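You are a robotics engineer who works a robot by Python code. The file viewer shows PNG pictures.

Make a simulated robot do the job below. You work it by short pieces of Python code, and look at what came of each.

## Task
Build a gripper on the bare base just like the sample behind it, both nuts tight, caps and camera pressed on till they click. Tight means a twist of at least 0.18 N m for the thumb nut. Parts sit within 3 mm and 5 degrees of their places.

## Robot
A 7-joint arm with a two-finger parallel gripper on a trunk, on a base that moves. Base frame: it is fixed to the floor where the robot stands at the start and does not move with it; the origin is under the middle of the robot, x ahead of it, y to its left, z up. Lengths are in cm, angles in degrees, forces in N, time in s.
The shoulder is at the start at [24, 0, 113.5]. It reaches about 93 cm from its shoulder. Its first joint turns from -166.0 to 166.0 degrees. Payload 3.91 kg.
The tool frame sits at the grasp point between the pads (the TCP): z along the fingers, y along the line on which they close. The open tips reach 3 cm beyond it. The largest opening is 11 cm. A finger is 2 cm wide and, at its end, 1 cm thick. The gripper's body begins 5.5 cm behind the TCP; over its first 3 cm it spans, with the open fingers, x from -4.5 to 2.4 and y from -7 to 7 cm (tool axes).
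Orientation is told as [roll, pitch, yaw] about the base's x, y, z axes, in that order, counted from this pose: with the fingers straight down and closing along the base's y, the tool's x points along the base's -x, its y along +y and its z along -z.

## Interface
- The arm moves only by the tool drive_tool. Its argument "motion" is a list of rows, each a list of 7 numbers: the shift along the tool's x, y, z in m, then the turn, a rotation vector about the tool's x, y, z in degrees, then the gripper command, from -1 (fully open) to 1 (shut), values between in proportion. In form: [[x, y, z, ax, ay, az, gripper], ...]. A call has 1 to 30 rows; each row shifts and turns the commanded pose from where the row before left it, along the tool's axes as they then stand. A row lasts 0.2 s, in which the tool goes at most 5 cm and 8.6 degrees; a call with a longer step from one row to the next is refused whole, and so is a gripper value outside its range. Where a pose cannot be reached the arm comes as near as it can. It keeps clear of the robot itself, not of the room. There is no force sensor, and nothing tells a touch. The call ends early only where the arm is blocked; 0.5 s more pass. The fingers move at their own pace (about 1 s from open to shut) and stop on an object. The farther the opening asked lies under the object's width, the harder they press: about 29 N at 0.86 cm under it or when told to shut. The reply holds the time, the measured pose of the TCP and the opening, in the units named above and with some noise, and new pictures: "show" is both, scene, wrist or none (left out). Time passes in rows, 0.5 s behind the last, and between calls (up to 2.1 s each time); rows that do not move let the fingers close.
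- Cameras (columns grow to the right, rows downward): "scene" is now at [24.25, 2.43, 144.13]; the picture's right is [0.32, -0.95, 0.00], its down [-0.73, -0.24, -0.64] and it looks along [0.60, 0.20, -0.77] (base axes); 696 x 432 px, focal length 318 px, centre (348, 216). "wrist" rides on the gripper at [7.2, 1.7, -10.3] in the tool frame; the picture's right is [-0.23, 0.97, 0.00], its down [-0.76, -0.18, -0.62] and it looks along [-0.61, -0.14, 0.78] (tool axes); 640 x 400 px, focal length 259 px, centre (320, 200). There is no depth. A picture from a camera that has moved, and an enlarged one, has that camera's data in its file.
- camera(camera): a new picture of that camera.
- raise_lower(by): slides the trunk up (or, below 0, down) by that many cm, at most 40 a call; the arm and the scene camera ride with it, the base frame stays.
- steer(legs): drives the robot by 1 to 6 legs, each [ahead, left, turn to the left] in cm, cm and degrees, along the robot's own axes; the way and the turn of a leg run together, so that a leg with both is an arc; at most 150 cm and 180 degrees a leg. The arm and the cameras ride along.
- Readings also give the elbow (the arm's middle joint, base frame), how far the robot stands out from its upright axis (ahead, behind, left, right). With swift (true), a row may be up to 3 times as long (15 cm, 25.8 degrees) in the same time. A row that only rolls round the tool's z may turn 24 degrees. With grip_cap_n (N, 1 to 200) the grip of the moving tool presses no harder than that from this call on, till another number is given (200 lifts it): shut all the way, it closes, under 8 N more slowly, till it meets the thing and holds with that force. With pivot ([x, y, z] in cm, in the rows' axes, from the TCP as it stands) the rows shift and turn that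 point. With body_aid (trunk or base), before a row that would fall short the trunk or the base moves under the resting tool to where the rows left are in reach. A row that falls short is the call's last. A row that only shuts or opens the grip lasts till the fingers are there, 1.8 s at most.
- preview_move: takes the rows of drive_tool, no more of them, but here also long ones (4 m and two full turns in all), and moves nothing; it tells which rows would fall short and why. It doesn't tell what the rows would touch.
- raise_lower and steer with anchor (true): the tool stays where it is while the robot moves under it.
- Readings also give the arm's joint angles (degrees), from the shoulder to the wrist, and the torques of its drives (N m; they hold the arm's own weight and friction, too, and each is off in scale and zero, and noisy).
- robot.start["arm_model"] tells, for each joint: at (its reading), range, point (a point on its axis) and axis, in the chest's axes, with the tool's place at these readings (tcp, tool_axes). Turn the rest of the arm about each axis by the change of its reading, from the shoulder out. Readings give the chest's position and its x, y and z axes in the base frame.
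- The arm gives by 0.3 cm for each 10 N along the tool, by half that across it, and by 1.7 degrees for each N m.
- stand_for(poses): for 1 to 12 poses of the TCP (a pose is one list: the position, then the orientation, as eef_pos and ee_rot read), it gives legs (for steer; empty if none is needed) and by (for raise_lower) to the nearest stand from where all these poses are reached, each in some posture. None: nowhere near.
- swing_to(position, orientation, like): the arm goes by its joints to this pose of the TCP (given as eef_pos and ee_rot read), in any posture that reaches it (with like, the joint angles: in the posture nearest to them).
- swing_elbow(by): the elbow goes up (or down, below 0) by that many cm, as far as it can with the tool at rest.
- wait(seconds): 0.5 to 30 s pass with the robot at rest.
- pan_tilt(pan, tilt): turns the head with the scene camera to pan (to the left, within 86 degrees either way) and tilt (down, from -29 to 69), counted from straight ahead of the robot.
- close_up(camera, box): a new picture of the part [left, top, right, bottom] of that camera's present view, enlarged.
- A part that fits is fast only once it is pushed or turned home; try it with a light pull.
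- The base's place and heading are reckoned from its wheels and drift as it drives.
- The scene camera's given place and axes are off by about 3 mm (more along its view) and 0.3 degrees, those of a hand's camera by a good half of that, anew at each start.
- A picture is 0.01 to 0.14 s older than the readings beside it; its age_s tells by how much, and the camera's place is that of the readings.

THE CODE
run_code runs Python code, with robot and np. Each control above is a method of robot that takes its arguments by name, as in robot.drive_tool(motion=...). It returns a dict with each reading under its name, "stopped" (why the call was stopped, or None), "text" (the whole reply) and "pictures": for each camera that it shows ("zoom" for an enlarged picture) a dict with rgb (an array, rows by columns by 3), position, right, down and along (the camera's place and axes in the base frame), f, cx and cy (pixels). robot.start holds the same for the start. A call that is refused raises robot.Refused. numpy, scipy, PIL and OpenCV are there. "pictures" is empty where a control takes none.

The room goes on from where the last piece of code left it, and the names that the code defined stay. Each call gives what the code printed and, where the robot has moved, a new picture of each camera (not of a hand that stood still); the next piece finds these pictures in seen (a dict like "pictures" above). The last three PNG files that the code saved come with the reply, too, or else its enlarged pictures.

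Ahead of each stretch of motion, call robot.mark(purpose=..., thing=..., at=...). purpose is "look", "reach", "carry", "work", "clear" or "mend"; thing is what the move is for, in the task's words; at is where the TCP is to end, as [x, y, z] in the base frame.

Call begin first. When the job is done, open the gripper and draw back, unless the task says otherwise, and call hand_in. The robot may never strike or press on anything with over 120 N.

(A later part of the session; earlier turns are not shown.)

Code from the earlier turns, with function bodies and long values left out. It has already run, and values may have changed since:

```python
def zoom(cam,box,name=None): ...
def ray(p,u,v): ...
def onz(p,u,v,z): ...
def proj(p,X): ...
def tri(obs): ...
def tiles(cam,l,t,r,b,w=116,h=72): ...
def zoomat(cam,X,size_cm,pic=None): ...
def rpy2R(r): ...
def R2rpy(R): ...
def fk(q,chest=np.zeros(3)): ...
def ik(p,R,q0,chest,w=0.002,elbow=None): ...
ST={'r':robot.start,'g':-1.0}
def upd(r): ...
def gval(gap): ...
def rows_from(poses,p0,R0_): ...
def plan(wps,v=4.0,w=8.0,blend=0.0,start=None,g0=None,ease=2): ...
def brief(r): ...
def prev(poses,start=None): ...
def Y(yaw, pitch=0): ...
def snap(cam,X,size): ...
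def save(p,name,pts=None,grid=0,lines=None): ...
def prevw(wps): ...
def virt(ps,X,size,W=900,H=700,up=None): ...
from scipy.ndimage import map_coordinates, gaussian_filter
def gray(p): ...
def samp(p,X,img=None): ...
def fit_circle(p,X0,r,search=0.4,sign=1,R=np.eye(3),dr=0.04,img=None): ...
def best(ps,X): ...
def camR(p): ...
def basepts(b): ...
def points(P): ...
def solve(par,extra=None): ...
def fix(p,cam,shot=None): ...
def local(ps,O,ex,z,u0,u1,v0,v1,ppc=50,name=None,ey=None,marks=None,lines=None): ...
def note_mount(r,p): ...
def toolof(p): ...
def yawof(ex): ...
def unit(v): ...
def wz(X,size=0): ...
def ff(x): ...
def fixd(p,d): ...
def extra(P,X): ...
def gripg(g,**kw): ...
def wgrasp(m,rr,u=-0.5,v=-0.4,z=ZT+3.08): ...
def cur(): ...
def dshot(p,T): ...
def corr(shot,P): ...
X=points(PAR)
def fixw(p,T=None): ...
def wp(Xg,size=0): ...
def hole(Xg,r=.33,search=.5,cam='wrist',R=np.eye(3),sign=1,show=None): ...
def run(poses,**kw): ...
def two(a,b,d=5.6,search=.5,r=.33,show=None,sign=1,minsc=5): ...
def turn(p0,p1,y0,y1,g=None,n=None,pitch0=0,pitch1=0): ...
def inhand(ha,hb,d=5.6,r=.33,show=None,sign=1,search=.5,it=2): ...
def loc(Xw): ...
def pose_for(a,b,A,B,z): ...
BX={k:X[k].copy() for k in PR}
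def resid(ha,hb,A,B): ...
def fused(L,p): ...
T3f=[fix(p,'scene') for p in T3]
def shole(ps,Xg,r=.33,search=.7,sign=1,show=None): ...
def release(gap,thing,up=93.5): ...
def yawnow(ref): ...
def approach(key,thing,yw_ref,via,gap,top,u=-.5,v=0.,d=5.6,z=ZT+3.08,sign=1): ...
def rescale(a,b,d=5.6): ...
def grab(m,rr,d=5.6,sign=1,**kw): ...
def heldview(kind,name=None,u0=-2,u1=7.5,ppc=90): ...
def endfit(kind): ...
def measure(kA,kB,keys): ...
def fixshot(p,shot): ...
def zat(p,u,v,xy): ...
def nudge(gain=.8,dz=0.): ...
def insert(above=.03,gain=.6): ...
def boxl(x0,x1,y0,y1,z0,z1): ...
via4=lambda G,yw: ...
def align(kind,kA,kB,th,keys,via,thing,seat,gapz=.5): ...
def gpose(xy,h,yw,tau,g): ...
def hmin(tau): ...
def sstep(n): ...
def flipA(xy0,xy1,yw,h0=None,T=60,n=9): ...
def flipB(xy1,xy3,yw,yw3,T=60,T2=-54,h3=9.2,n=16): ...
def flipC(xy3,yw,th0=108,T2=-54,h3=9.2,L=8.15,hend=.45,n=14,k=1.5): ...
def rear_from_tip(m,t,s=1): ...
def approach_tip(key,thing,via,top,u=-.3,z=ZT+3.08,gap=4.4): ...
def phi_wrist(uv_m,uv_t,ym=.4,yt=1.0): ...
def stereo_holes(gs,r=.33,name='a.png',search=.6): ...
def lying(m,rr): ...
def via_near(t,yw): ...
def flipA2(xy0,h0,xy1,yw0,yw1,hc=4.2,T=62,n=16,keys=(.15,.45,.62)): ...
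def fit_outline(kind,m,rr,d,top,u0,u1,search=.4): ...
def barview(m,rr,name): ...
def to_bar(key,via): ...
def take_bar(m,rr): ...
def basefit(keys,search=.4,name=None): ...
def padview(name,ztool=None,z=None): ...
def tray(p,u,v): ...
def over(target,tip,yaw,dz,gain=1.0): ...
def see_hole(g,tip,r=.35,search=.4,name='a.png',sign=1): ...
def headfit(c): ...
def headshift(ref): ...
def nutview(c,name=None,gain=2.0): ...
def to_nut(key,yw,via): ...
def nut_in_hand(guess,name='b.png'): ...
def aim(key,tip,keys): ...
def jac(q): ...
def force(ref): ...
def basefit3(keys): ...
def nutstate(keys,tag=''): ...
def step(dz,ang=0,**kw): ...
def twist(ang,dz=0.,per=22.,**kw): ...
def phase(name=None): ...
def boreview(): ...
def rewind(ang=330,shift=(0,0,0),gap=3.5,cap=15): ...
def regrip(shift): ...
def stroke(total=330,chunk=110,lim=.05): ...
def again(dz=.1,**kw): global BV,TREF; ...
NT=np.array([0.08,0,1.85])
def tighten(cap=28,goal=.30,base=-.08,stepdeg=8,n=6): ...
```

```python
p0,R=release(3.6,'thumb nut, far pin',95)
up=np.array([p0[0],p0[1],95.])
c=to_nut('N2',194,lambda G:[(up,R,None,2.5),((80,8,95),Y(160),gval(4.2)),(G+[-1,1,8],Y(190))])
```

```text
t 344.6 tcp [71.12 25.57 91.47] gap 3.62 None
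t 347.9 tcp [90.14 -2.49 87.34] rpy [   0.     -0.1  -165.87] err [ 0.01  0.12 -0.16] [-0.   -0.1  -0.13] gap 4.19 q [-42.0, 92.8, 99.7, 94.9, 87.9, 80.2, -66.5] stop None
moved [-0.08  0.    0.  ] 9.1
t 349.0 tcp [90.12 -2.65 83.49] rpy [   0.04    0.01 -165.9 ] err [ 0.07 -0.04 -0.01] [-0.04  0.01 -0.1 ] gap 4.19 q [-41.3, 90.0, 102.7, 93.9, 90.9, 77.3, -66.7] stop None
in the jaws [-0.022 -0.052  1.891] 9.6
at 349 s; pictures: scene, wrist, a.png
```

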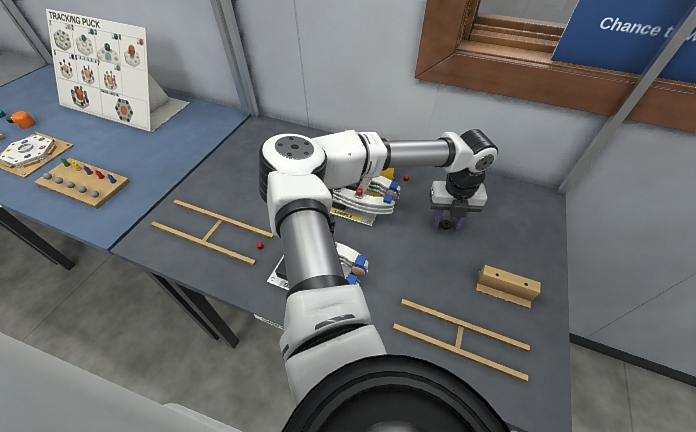

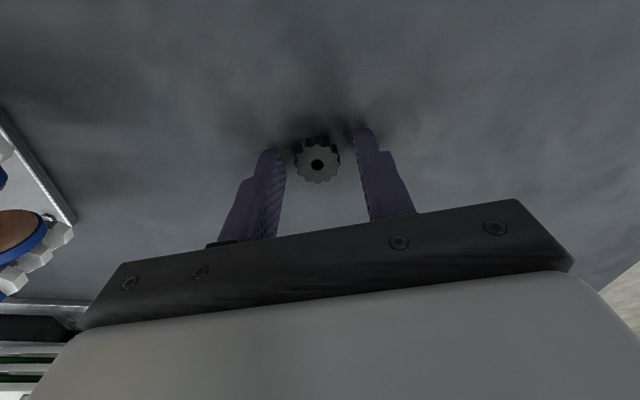

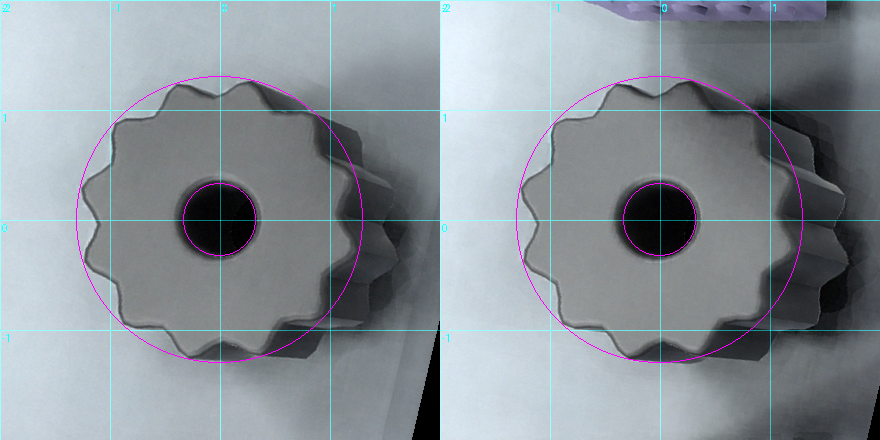

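```python
gripg(1.0,grip_cap_n=18)
NT=nut_in_hand(np.array([0,0,1.89]));NB=NT+[0,0,1.6]
YN=319
t,R=over(BX['nr_top'],NB,YN,2.7);p0,R0_=cur()
robot.mark(purpose='carry',thing='thumb nut, near pin',at=[float(t[0]),float(t[1]),91.9])
ps=plan([(p0+[0,0,3],R0_,None,2.5),((85,1,92),Y(212)),((73,15,97),Y(270)),(t+[0,0,1],R),(t,R,None,.8)],w=8.3,blend=.8)
assert 'every row' in prev(ps)['text']
run(ps);print(ST['r']['text'])
NT=nut_in_hand(NT);NB=NT+[0,0,1.6]
tg,e=aim('nr_top',NB,['nr_top','nf_top'])
```

```text
t 350.1 tcp [90.13 -2.65 83.49] gap 2.47 None
nut top in hand [-0.045  0.008  1.89 ] 10.2
20 every row is in reach
t 354.6 tcp [64.41 26.13 95.6 ] rpy [  0.03   0.18 -41.2 ] err [ 0.11  0.06 -0.05] [-0.03  0.18  0.2 ] gap 2.47 q [-106.2, 107.2, 93.2, 130.0, 78.7, 76.8, -160.7] stop None
time: 354.6
eef_pos: [64.36, 26.18, 95.59]
ee_rot: [0.1, 0.2, -41.2]
finger_gap: 2.47
joint angles: [-106.2, 107.2, 93.2, 130.0, 78.7, 76.8, -160.7]
joint torques: [1.55, 13.14, -6.6, -2.37, 0.13, -0.07, -0.08]
elbow: [30.54, 35.85, 123.62]
joints allow a turn about the tool's z of: [330.0, -10.0]
trunk travel left (down, up): [-65.0, 3.3]
robot x, y, heading: [12.47, 1.73, -0.1]
stands out: [57.2, 34.0, 41.1, 34.0]
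chest position: [26.8, 1.92, 113.33]
chest axes: [[1.0, 0.0006, 0.0], [-0.0006, 1.0, 0.0], [0.0, 0.0, 1.0]]
head pan, tilt: [18.5, 50.6]
nut top in hand [-0.047 -0.005  1.89 ] 6.8
using ['nr_top', 'nf_top']
base offset [-0.006  0.054  0.   ] 5.7
offset [0.1   0.    2.652]
at 355 s; pictures: scene, wrist, b.png, a.png
```

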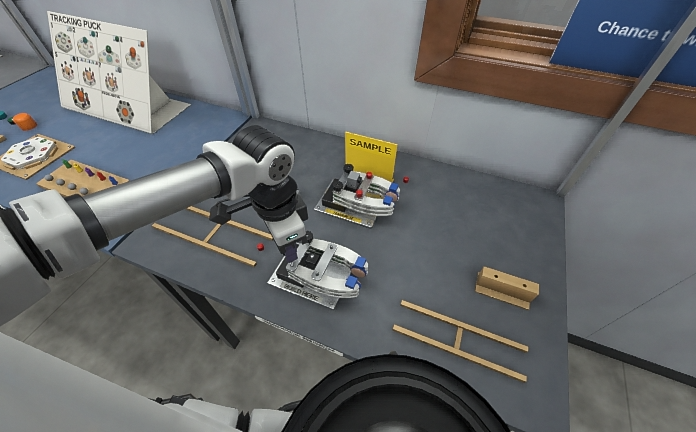

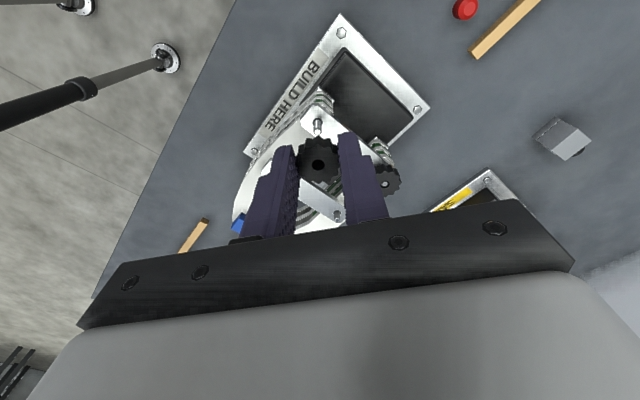

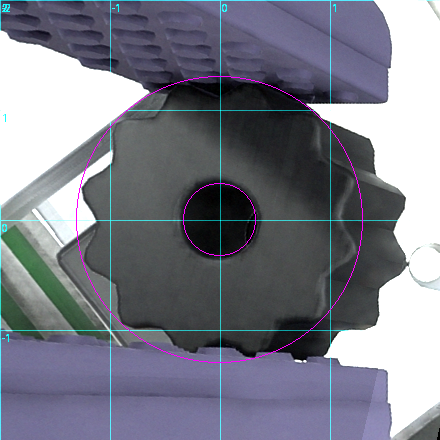

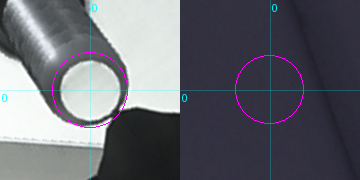

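```python
TREF=np.array(ST['r']['joint torques'])
t,R=over(tg,NB,YN,.4,.8);run(plan([(t,R,None,1.2),(t-[0,0,.8],R,None,.4)],ease=1))
t,R=ST['T'];F=force(TREF);print(t+R@NB,F)
if F[2]<4 and (t+R@NB)[2]<89.25:
    robot.mark(purpose='work',thing='thumb nut, near pin',at=[float(t[0]),float(t[1]),91.5])
    TREF=np.array(ST['r']['joint torques'])
    run(plan([(t-[0,0,(t+R@NB)[2]-88.15],R,None,.4)],ease=1));t,R=ST['T'];print(t+R@NB,force(TREF))
save(boreview(),'a.png')
```

```text
t 355.8 tcp [64.31 26.11 92.62] rpy [  0.02   0.24 -40.71] err [-0.02 -0.03  0.07] [-0.02  0.24 -0.29] gap 2.47 q [-105.1, 104.3, 97.5, 130.3, 83.8, 75.4, -162.7] stop None
[64.33  26.088 89.125] [ 0.6 -0.1 -0.7]
t 356.9 tcp [64.27 26.18 91.75] rpy [  0.03   0.27 -40.66] err [-0.03  0.07  0.11] [-0.01  0.03 -0.05] gap 2.47 q [-104.8, 103.7, 98.8, 130.3, 85.1, 74.8, -163.0] stop None
[64.294 26.159 88.257] [0.  0.9 3. ]
at 357 s; pictures: scene, wrist, a.png
```

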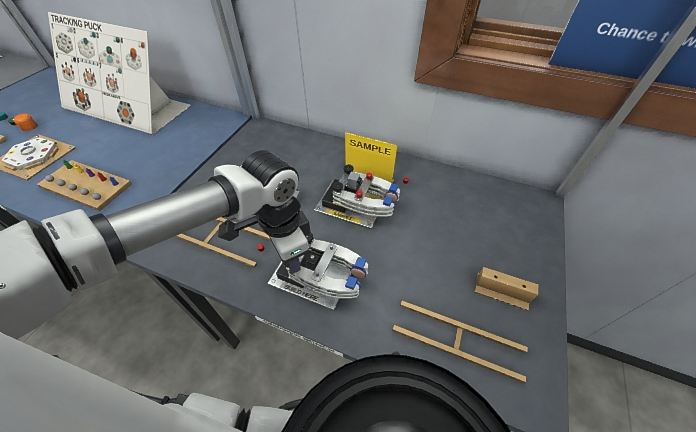

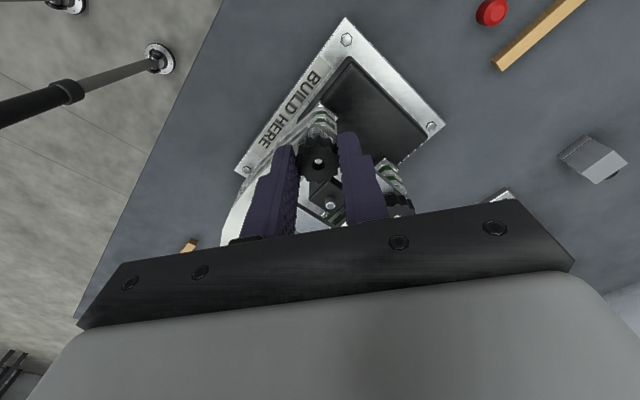

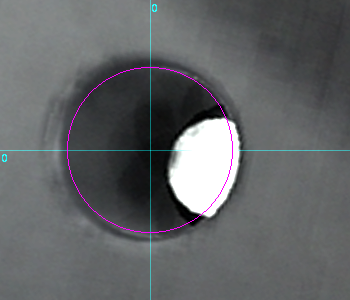

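```python
BV=[boreview()]
twist(330,dz=.1,per=23.6);BV.append(boreview());save(np.hstack(BV),'a.png');print(phase('b.png'))
```

```text
yaw [ -0.1  -0.1 -11.2] q7 167.3 t7 -0.14 gap 2.47 nut bottom [64.36 26.06 88.26] F [0.9 0.8 1.3] None
-2.0
at 360 s; pictures: scene, wrist, a.png, b.png
```

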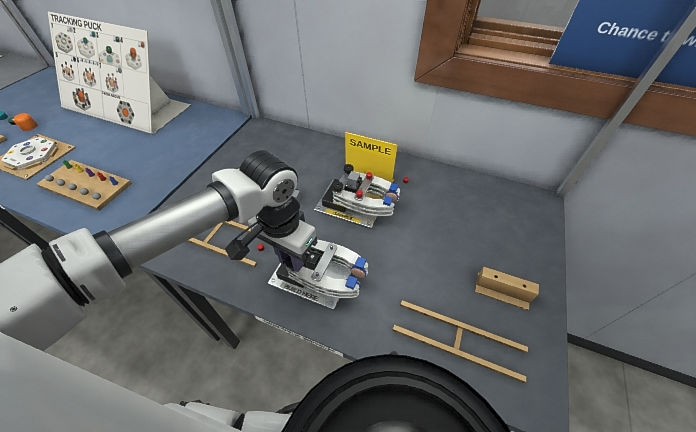

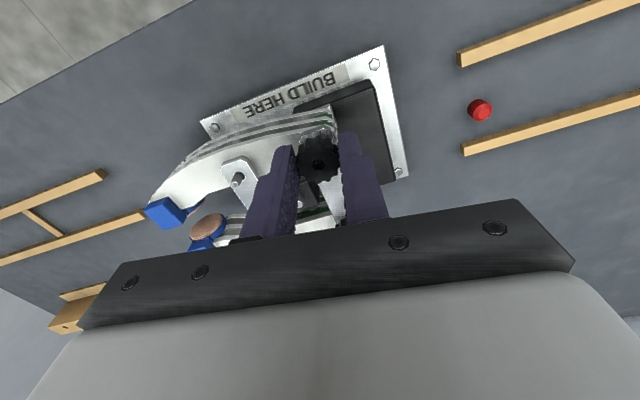

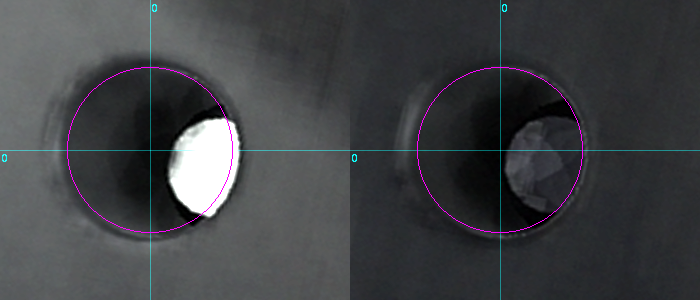

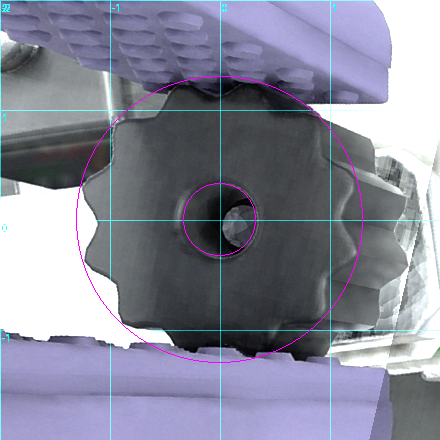

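```python
NT=np.array([0,0,1.8]);NB=NT+[0,0,1.6];ALL=[]
for i in range(3):
    again(dz=.05)
    if i<2: r=twist(330,per=23.6)
    else:
        r=twist(189,per=23.7)
        if r['joint torques'][6]<0 and r['finger_gap']<2.5: r=twist(141,per=23.6)
    ALL.append(boreview());print('phase',phase('b.png'))
    if r['joint torques'][6]>0 or r['finger_gap']>2.5 or r['stopped']: print('resists');break
save(np.hstack(ALL),'a.png')
```

```text
regripped [64.29 26.02 91.55] q7 -162.8 t7 -0.11 gap 2.47 [ 0.9  0.8 -1.4] None
phase 8.6
yaw [ -0.    0.  -10.7] q7 166.7 t7 -0.09 gap 2.47 nut bottom [64.33 26.05 88.11] F [ 0.4 -0.2 -3.2] None
phase 0.7
regripped [64.34 26.11 91.49] q7 -162.9 t7 -0.04 gap 2.47 [ 0.7  0.9 -0.8] None
phase -2.1
yaw [  0.    0.1 -10.8] q7 166.8 t7 -0.15 gap 2.47 nut bottom [64.31 26.07 87.97] F [ 1.3 -2.8 -4.9] None
phase -1.1
regripped [64.25 26.11 91.45] q7 -162.6 t7 -0.03 gap 2.47 [ 0.9  1.  -0.9] None
phase -2.0
yaw [ -0.    0.1 130. ] q7 25.9 t7 -0.07 gap 2.47 nut bottom [64.34 25.94 87.98] F [ 4.5 -0.8 -2.9] None
yaw [  0.1   0.1 -10.9] q7 166.8 t7 -0.08 gap 2.47 nut bottom [64.24 26.04 87.97] F [ 1.1 -2.  -4.5] None
phase -1.1
at 385 s; pictures: scene, wrist, b.png, a.png
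```

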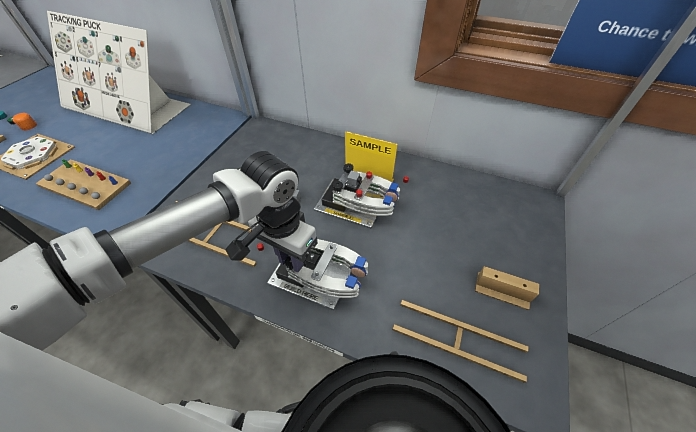

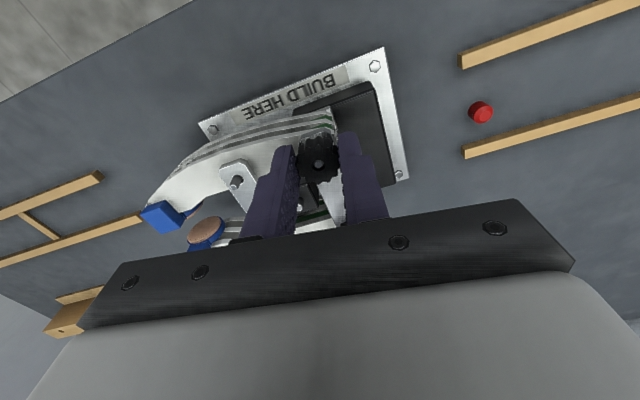

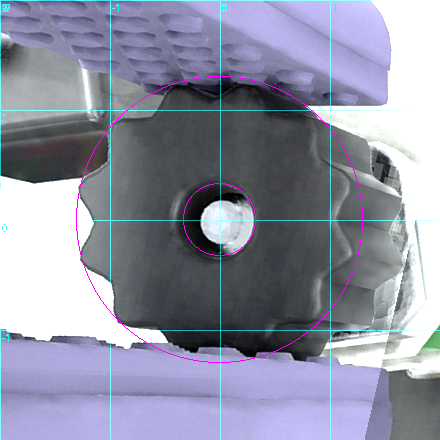

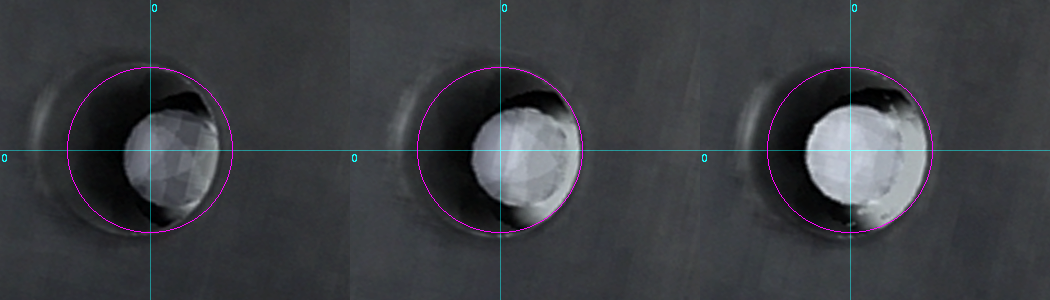

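```python
g=gval(3.5);n=14
r=upd(robot.drive_tool(motion=[[0,0,0,0,0,0,g]]+[[0,0,0,0,0,-330/n,g] for _ in range(n)]+[[0,0,0,0,0,0,1.]],grip_cap_n=28));ST['g']=1.;cur();print(r['joint angles'][6],r['joint torques'][6],r['finger_gap'])
out=[]
for i in range(12):
    r=twist(24,per=24);t,R=ST['T'];out.append(nutview(t+R@NT,None,2.2)[::2,::2])
    if r['joint torques'][6]+.08>.12: break
save(np.hstack(out),'b.png')
```

```text
-162.8 -0.18 2.44
yaw [ -0.   -0.1 -64.8] q7 -138.7 t7 -0.09 gap 2.43 nut bottom [64.29 26.13 88.02] F [ 3.7  1.4 -4.3] None
yaw [  0.1  -0.1 -88.9] q7 -114.9 t7 -0.07 gap 2.43 nut bottom [64.34 26.11 88.02] F [ 3.8  3.2 -4.4] None
yaw [   0.1   -0.  -113. ] q7 -90.8 t7 -0.07 gap 2.43 nut bottom [64.42 26.09 87.99] F [ 3.8  0.8 -3.7] None
yaw [   0.    -0.1 -137. ] q7 -66.8 t7 -0.09 gap 2.43 nut bottom [64.35 26.09 87.96] F [ 2.8  0.5 -3. ] None
yaw [   0.1    0.  -160.9] q7 -43.0 t7 0.0 gap 2.43 nut bottom [64.39 26.03 87.98] F [ 7.   1.8 -5.5] None
yaw [  0.1   0.1 175.1] q7 -19.1 t7 0.13 gap 2.43 nut bottom [64.37 26.03 87.97] F [ 5.1 -1.1 -4.5] None
at 393 s; pictures: scene, wrist, b.png
```

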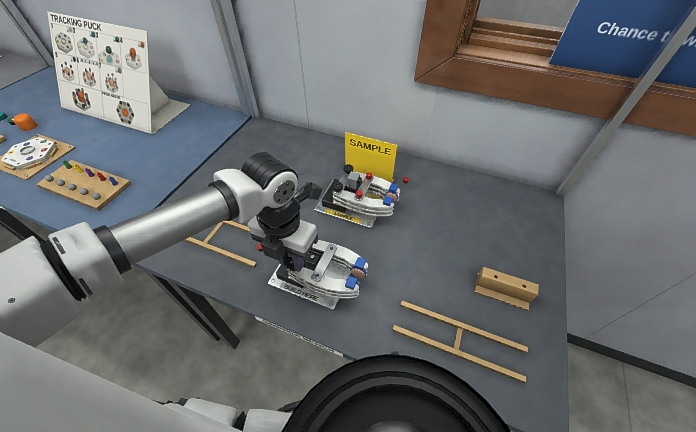

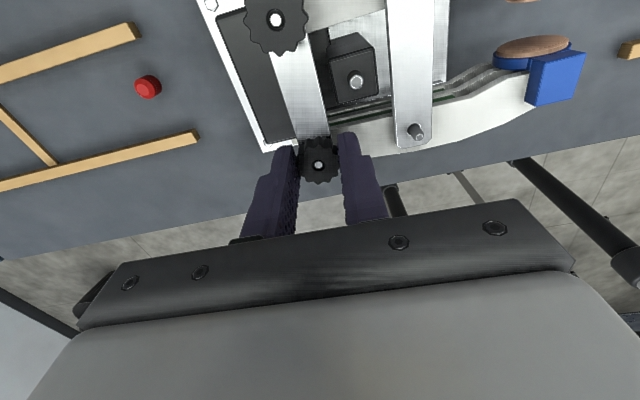

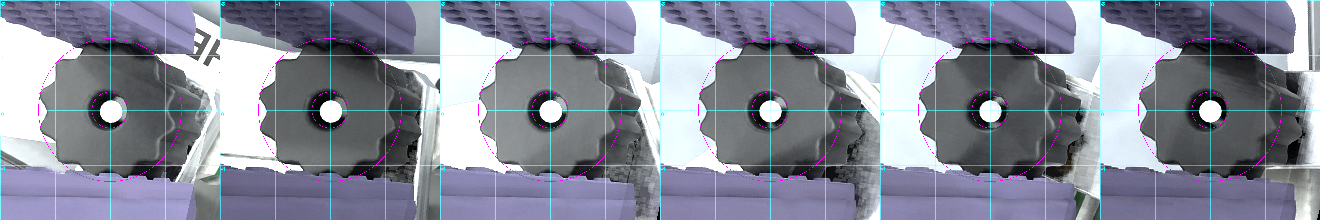

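```python
def tighten(goal=.30,base=-.08,stepdeg=10,n=4):
    out=[]
    for i in range(n):
        r=upd(robot.drive_tool(motion=[[0,0,0,0,0,stepdeg,1.]]));t,R=cur()
        print('q7',r['joint angles'][6],'twist',round(r['joint torques'][6]-base,2),'gap',r['finger_gap'],r['stopped']);out.append(nutview(t+R@NT,None,2.2)[::2,::2])
        if r['joint torques'][6]-base>=goal: break
    save(np.hstack(out),'a.png')
tighten()
# the near cap, from the wrist camera
w=fixw(ST['w']);g=onz(w,146,88,81.55);save(local([wp(g,0)],g,[1,0,0],0,-1.8,1.8,-1.8,1.8,150,marks=[(0,0,.45)]),'b.png');print(g)
save(local(T3f,(69.6,37.7,81.55),[1,0,0],0,-1.8,1.8,-1.8,1.8,150,marks=[(0,0,.45)]),'c.png')
```

```text
q7 -9.6 twist 0.29 gap 2.43 None
q7 0.2 twist 0.44 gap 2.44 None
[73.647 35.169 81.55 ]
at 394 s; pictures: scene, wrist, a.png, b.png, c.png
```

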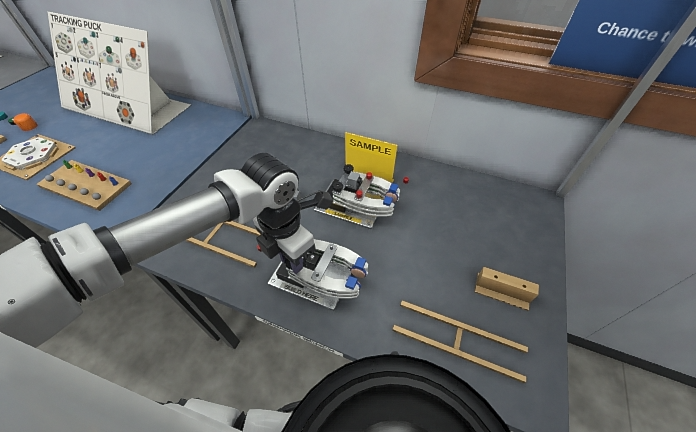

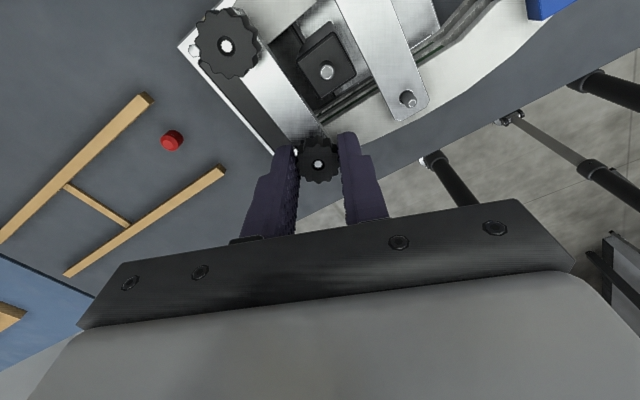

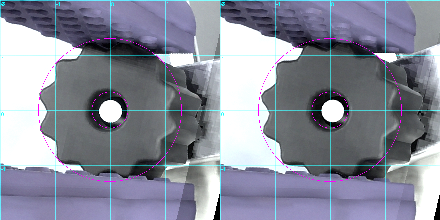

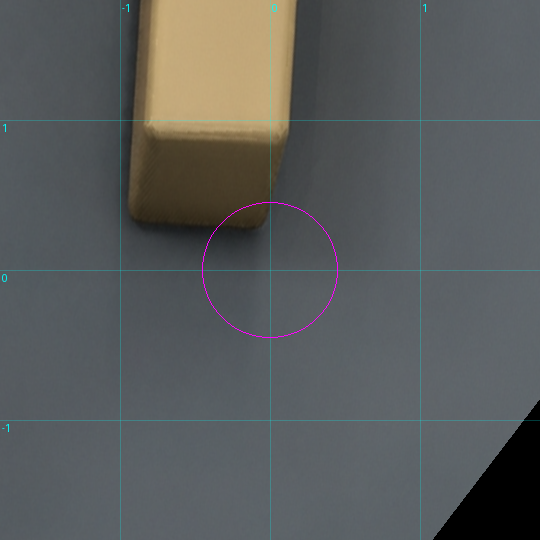

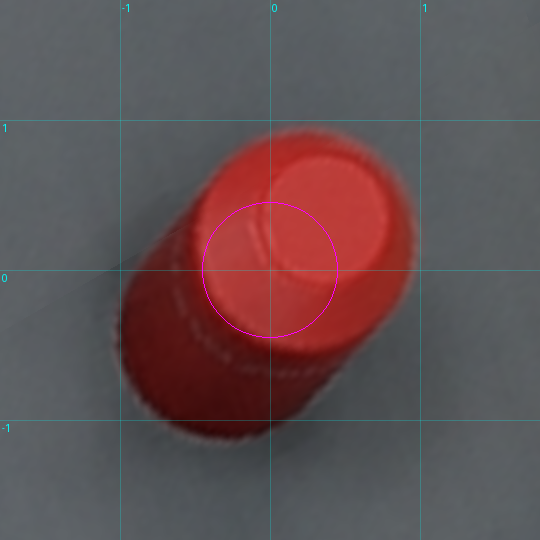

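```python
p0,R=release(3.6,'thumb nut, near pin',94.5)
up=np.array([p0[0],p0[1],94.5])
X['C1']=np.array([69.95,38.05,81.6]);X['C2']=np.array([103.55,10.25,81.6])
G=np.array([*X['C1'][:2],83.35]);robot.mark(purpose='reach',thing='red cap',at=list(map(float,G)))
run(plan([(up,R,None,2.5),(G+[0,0,10],Y(176.5),gval(3.0)),(G+[0,0,3.5],Y(176.5),None,2.5)],w=8.3,blend=.8))
def capview(c,name=None,R_=None):
    t,R=ST['T'];im=local([wp(c,0)],c,R[:,0],0,-1.3,1.9,-1.3,1.3,170,ey=-R[:,1],marks=[(0,0,.43)])
    if name:save(im,name)
    return im
capview(X['C1'],'a.png');save(wp(X['C1'],0),'b.png');save(zoomat('scene',X['C1'],0),'c.png')
```

```text
t 395.3 tcp [64.17 26.12 91.44] gap 3.64 None
t 397.7 tcp [70.   38.1  86.89] rpy [ -0.15   0.18 176.55] err [0.05 0.05 0.04] [ 0.15  0.18 -0.05] gap 2.98 q [-98.6, 94.3, 102.5, 104.9, 89.1, 76.6, -2.2] stop None
at 398 s; pictures: scene, wrist, a.png, b.png, c.png
```

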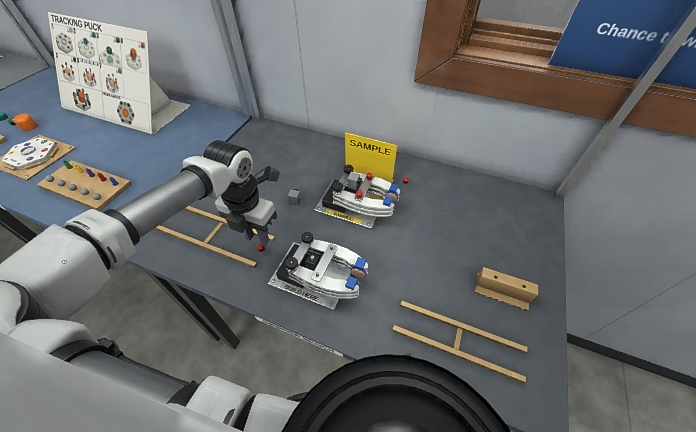

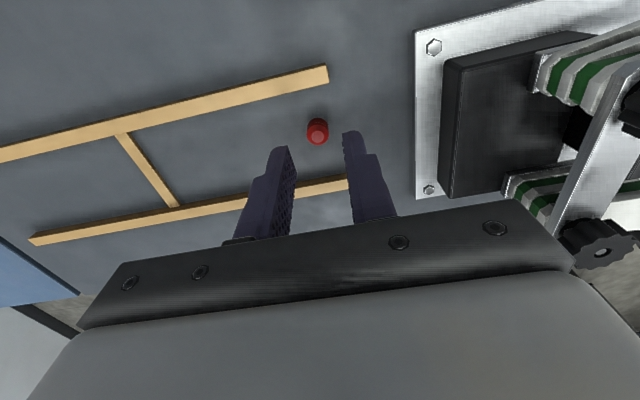

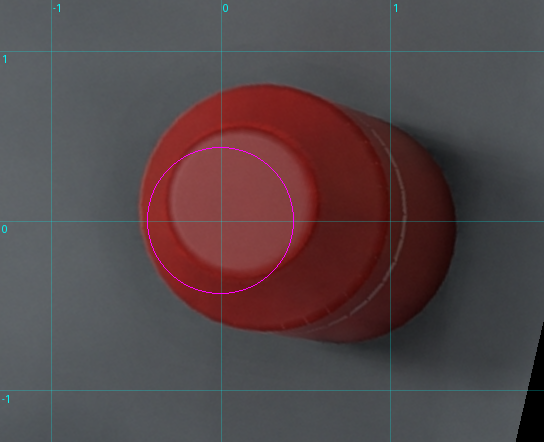

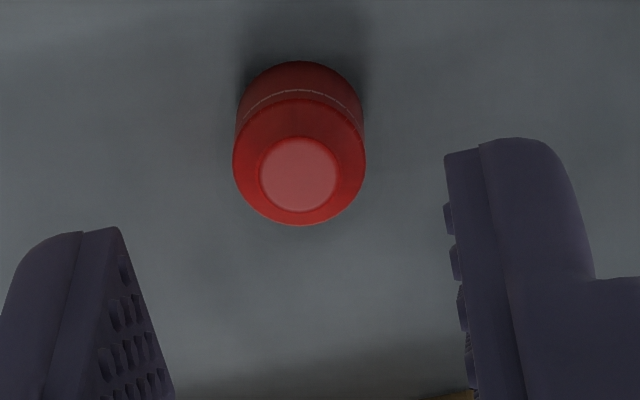

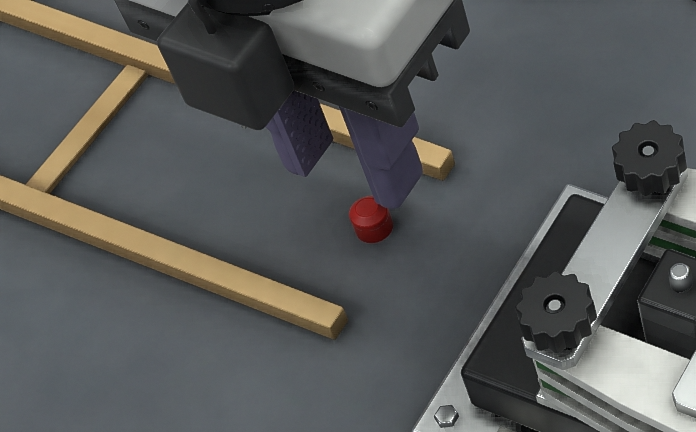

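```python
def redimg(p):
    a=p['rgb'].astype(float);return gaussian_filter(np.clip((a[...,0]-a[...,1])/(a[...,0]+a[...,1]+10),0,.25)*400,1)
def capfit(c,R_=np.eye(3),search=.5):
    """cap's top centre from the shoulder's outline on the side away from the camera, and the flat top's rim"""
    p=wp(c,0);t,R=ST['T'];img=redimg(p);th=np.radians(np.linspace(95,265,40));E=np.cos(th)[:,None]*R[:,0]+np.sin(th)[:,None]*R[:,1]
    c=np.array(c,float)
    for s,n in((search,41),(search/15,17)):
        g=np.linspace(-s,s,n);G=c+g[:,None,None]*R[:,0]+g[None,:,None]*R[:,1];Q=G[:,:,None]+R[:,2]*.28
        d=samp(p,Q+E*.72,img)-samp(p,Q+E*.78,img);sc=d.mean(-1);i,j=np.unravel_index(sc.argmax(),sc.shape);c=G[i,j]
    return c,round(sc.max(),1)
c,sc=capfit(X['C1']);print(c,sc);pw=wp(c,0);ps_=fix(zoomat('scene',X['C1'],0),'scene');print(tri([(pw,*proj(pw,c)),(ps_,369.5,208)]))
c,sc=capfit(np.array([c[0],c[1],81.55]));ims=[capview(c)]
G=np.array([c[0],c[1],83.33]);run(plan([(G+[0,0,1.8],Y(176.5)),(G,Y(176.5),None,1.3)],v=2.2,ease=1.5))
c,sc=capfit(c);print('in the jaws',loc(c),sc);ims.append(capview(c));save(np.hstack(ims),'a.png')
```

```text
[70.086 38.155 81.601] 95.7
(array([70.063, 38.085, 81.438]), [0.1, 0.1])
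t 399.0 tcp [70.22 37.99 83.27] rpy [  0.2   -0.29 176.51] err [ 0.16 -0.17 -0.06] [-0.2  -0.29 -0.02] gap 2.98 q [-97.3, 91.7, 105.8, 103.1, 91.7, 74.5, -2.2] stop None
in the jaws [ 0.01  -0.024  1.717] 96.4
at 399 s; pictures: scene, wrist, a.png
```

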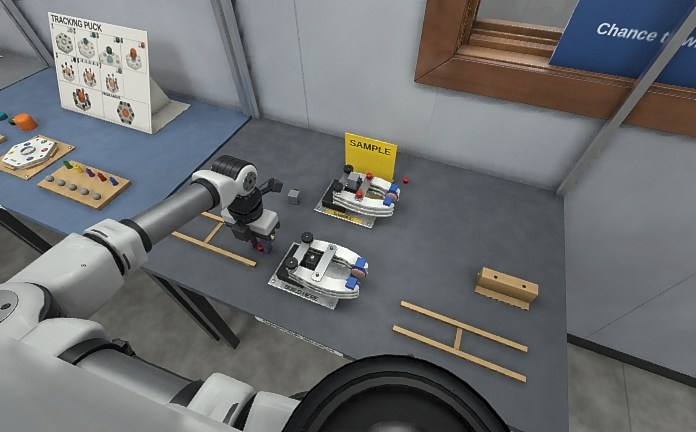

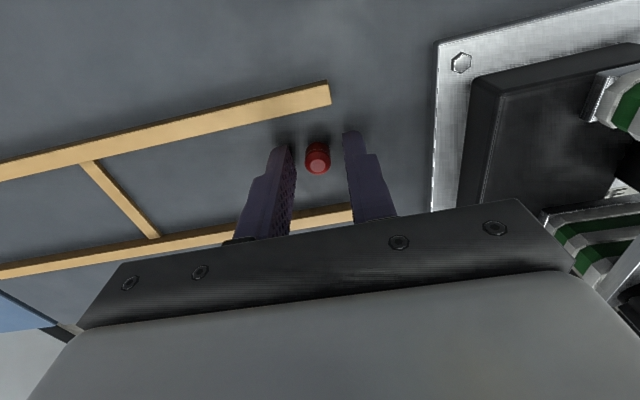

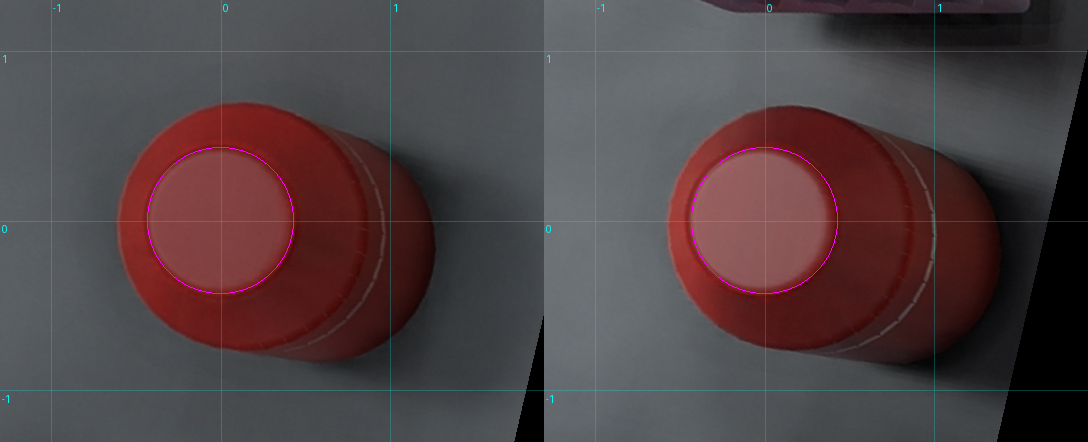

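```python
gripg(1.0,grip_cap_n=200)
def cap_in_hand(z=1.8,name='b.png'):
    t,R=ST['T'];c,sc=capfit(t+R@np.array([0,0,z]),search=.3);capview(c,name);print('cap top in hand',loc(c).round(3),sc);return loc(c)
CT=cap_in_hand(ST['T'][0][2]-81.47);CB=CT+[0,0,1.47]
t,R=over(BX['ff_top'],CB,176.5,2.2);p0,R0_=cur()
robot.mark(purpose='carry',thing='red cap, far pin',at=[float(t[0]),float(t[1]),91.3])
run(plan([(p0+[0,0,4],R0_,None,2.5),((70.3,35,95),R),(t+[0,1,1.2],R),(t,R,None,.8)],blend=.8))
CT=cap_in_hand(CT[2]);CB=CT+[0,0,1.47]
tg,e=aim('ff_top',CB,['ff_top','fr_top'])
```

```text
t 399.7 tcp [70.22 38.01 83.27] gap 1.39 None
cap top in hand [-0.03   0.015  1.797] 57.5
t 402.4 tcp [70.58 20.07 94.37] rpy [ -0.21   0.18 176.46] err [-0.24  0.01 -0.  ] [0.21 0.18 0.04] gap 1.39 q [-91.6, 102.3, 93.4, 127.2, 82.4, 79.8, -31.0] stop None
cap top in hand [-0.02   0.015  1.797] 66.4
using ['ff_top', 'fr_top']
base offset [ 0.011 -0.02   0.   ] 7.5
offset [-0.226  0.036  2.2  ]
at 402 s; pictures: scene, wrist, b.png, a.png
```

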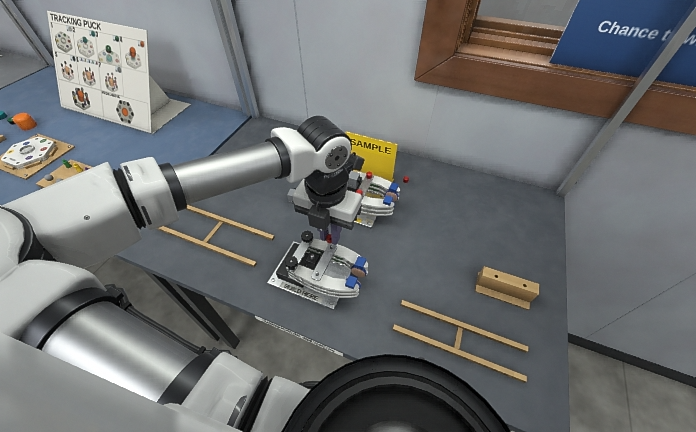

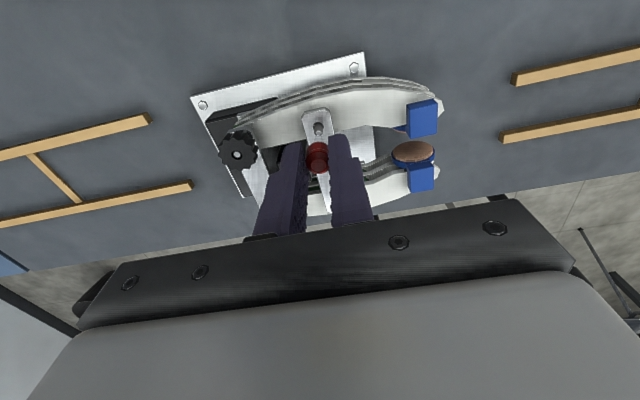

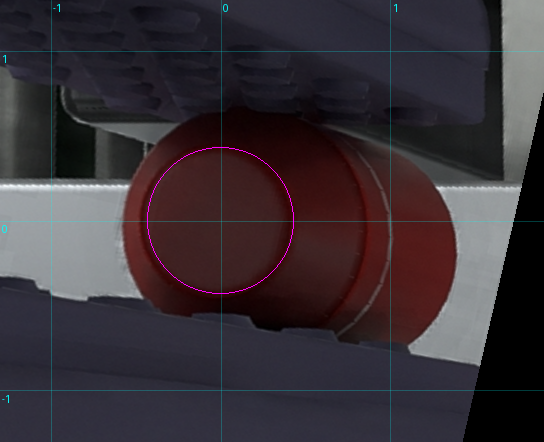

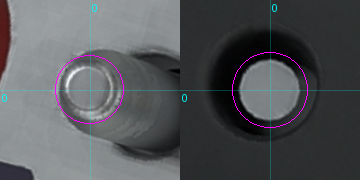

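```python
t,R=over(tg,CB,176.5,.3,.85);run(plan([(t,R,None,1.0)],ease=1))
tg,e=aim('ff_top',CB,['fr_top']);TREF=np.array(ST['r']['joint torques'])
```

```text
t 403.4 tcp [70.79 20.15 92.49] rpy [ -0.24   0.18 176.47] err [0.   0.1  0.01] [0.24 0.18 0.03] gap 1.39 q [-90.9, 101.1, 96.1, 126.9, 85.0, 78.5, -31.4] stop None
using ['fr_top']
base offset [0.034 0.014 0.   ] 9.7
offset [-0.046  0.087  0.312]
at 403 s; pictures: scene, wrist, a.png
```

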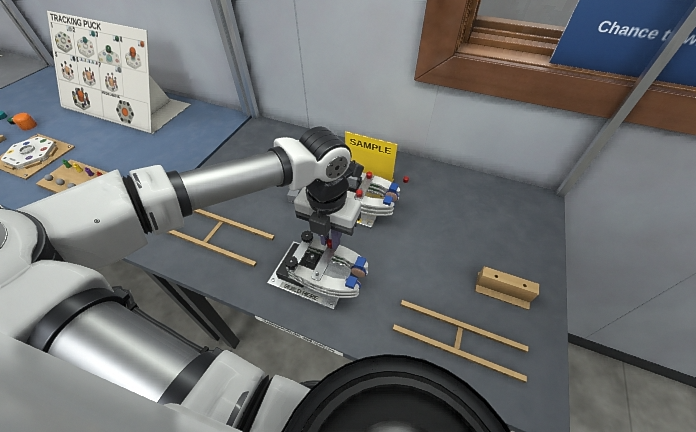

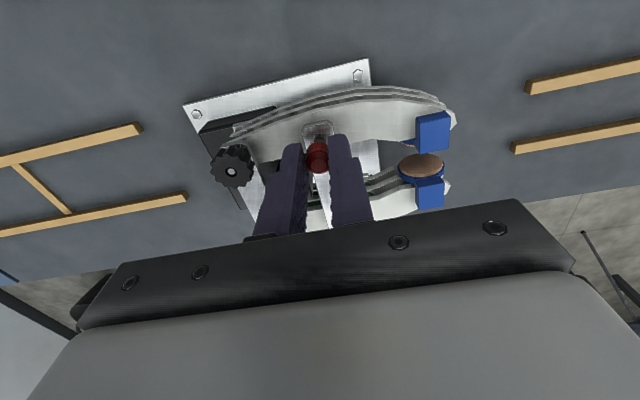

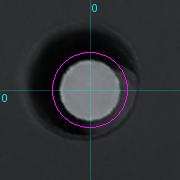

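```python
def capstate(tag=''):
    t,R=ST['T'];c,sc=capfit(t+R@CT,search=.3);l=loc(c)
    print(tag,'cap bottom',(t+R@CB).round(2),'F',force(TREF),'in hand',l.round(2),'gap',ST['r']['finger_gap']);return force(TREF)[2],(t+R@CB)[2],l
t,R=over(tg,CB,176.5,.0,.7);robot.mark(purpose='work',thing='red cap, press it on',at=[float(t[0]),float(t[1]),91.27])
run(plan([(t,R,None,.4),(t-[0,0,.65],R,None,.4)],ease=1));capstate()
for i in range(2):
    step(.3);F,z,l=capstate()
save(wp(ST['T'][0]+ST['T'][1]@CB,0),'a.png');save(zoomat('scene',tg,0),'b.png')
```

```text
t 404.4 tcp [70.89 20.08 91.58] rpy [  0.5   -0.03 176.53] err [ 0.06 -0.02  0.06] [-0.5  -0.03 -0.03] gap 1.39 q [-90.5, 100.2, 97.3, 126.4, 85.6, 77.9, -31.2] stop None
 cap bottom [70.87 20.04 88.31] F [0.4 0.1 3. ] in hand [-0.02  0.02  1.8 ] gap 1.39
 cap bottom [70.85 20.03 88.31] F [-0.5  0.3  8.7] in hand [-0.01  0.02  1.8 ] gap 1.39
 cap bottom [70.95 20.01 88.18] F [ 0.1  0.2 13.4] in hand [-0.02  0.02  1.8 ] gap 1.39
at 405 s; pictures: scene, wrist, a.png, b.png
```

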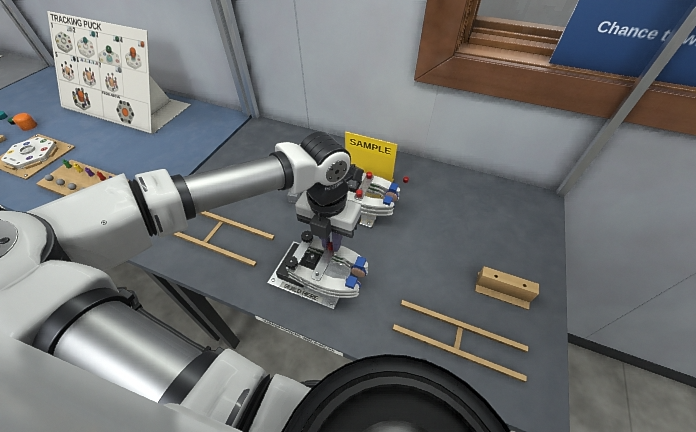

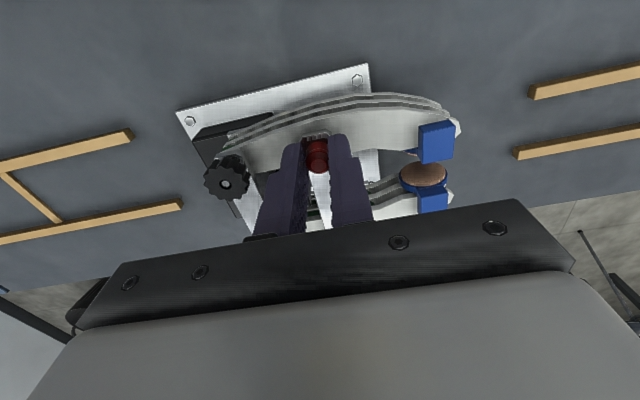

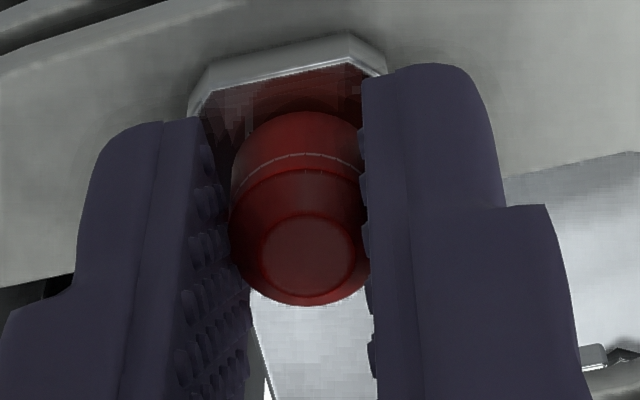

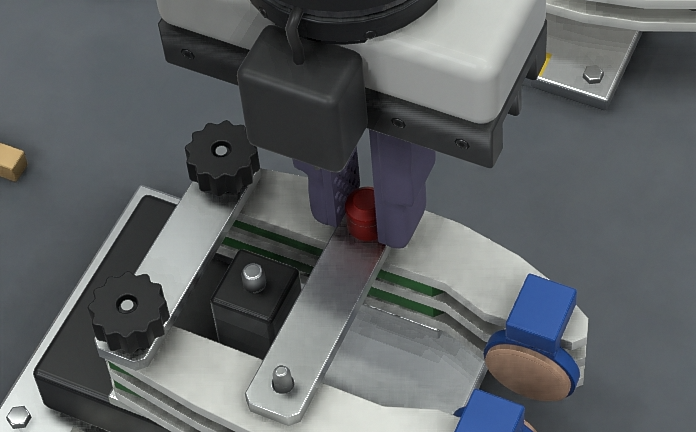

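```python
for i in range(3):
    step(.3);F,z,l=capstate()
    if abs(l[0]-CT[0])>.06 or F>28: break
save(wp(ST['T'][0]+ST['T'][1]@CB,0),'a.png');save(zoomat('scene',tg,0),'b.png')
```

```text
cap bottom [70.9  19.97 88.19] F [ 2.1  1.5 19.9] in hand [-0.01  0.02  1.8 ] gap 1.38
 cap bottom [70.92 20.   88.1 ] F [-1.8  1.2 25. ] in hand [-0.06  0.01  1.8 ] gap 1.41
 cap bottom [70.82 19.96 87.81] F [-0.1  1.8 25.6] in hand [-0.27 -0.04  1.8 ] gap 1.47
at 407 s; pictures: scene, wrist, a.png, b.png
```

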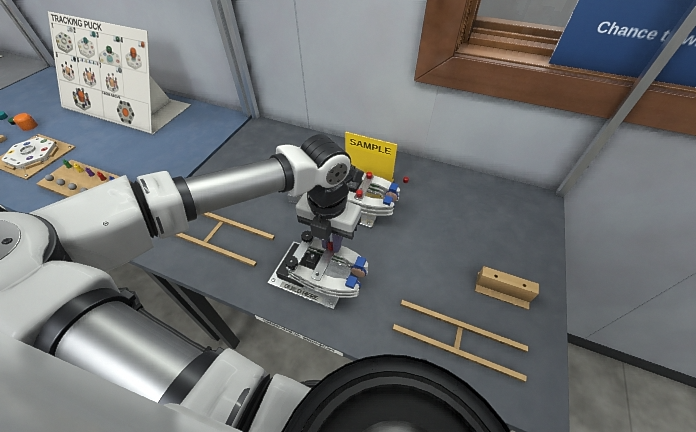

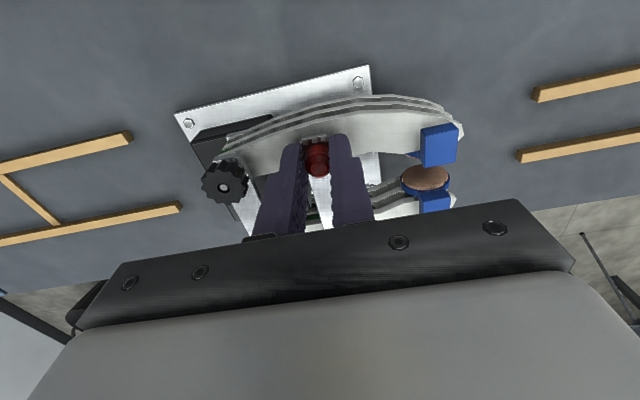

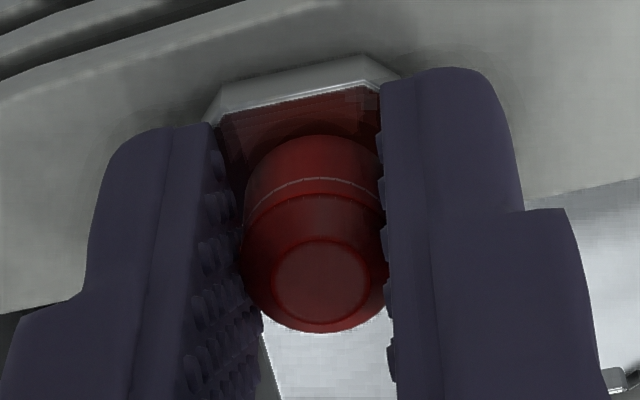

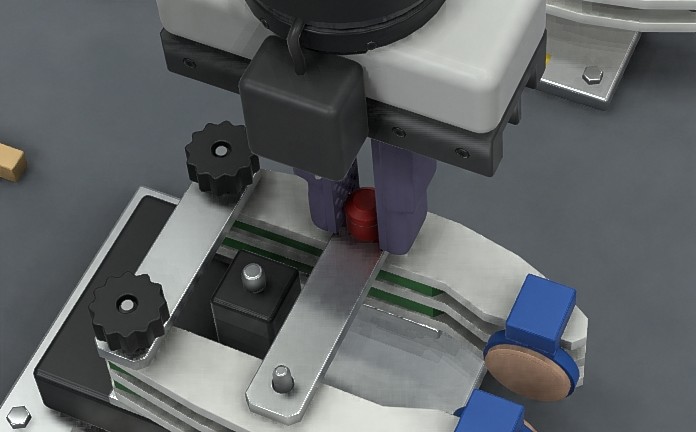

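```python
robot.mark(purpose='work',thing='red cap, light pull',at=list(map(float,ST['T'][0])))
step(-1.15);F,z0,l0=capstate('eased')
step(-.3);F,z,l=capstate('pull')
if F>-3: step(-.2);F,z,l=capstate('pull')
Sc=fix(zoomat('scene',tg,0),'scene');save(Sc,'b.png')
```

```text
eased cap bottom [70.8  19.98 87.8 ] F [ 2.5  0.8 -3.9] in hand [-0.28 -0.04  1.8 ] gap 1.4
pull cap bottom [70.89 19.97 88.35] F [ 2.6  0.6 -0. ] in hand [-0.27 -0.04  1.8 ] gap 1.4
pull cap bottom [70.83 19.98 88.46] F [ 0.9 -0.  -0.8] in hand [-0.27 -0.04  1.8 ] gap 1.4
at 408 s; pictures: scene, wrist, b.png
```

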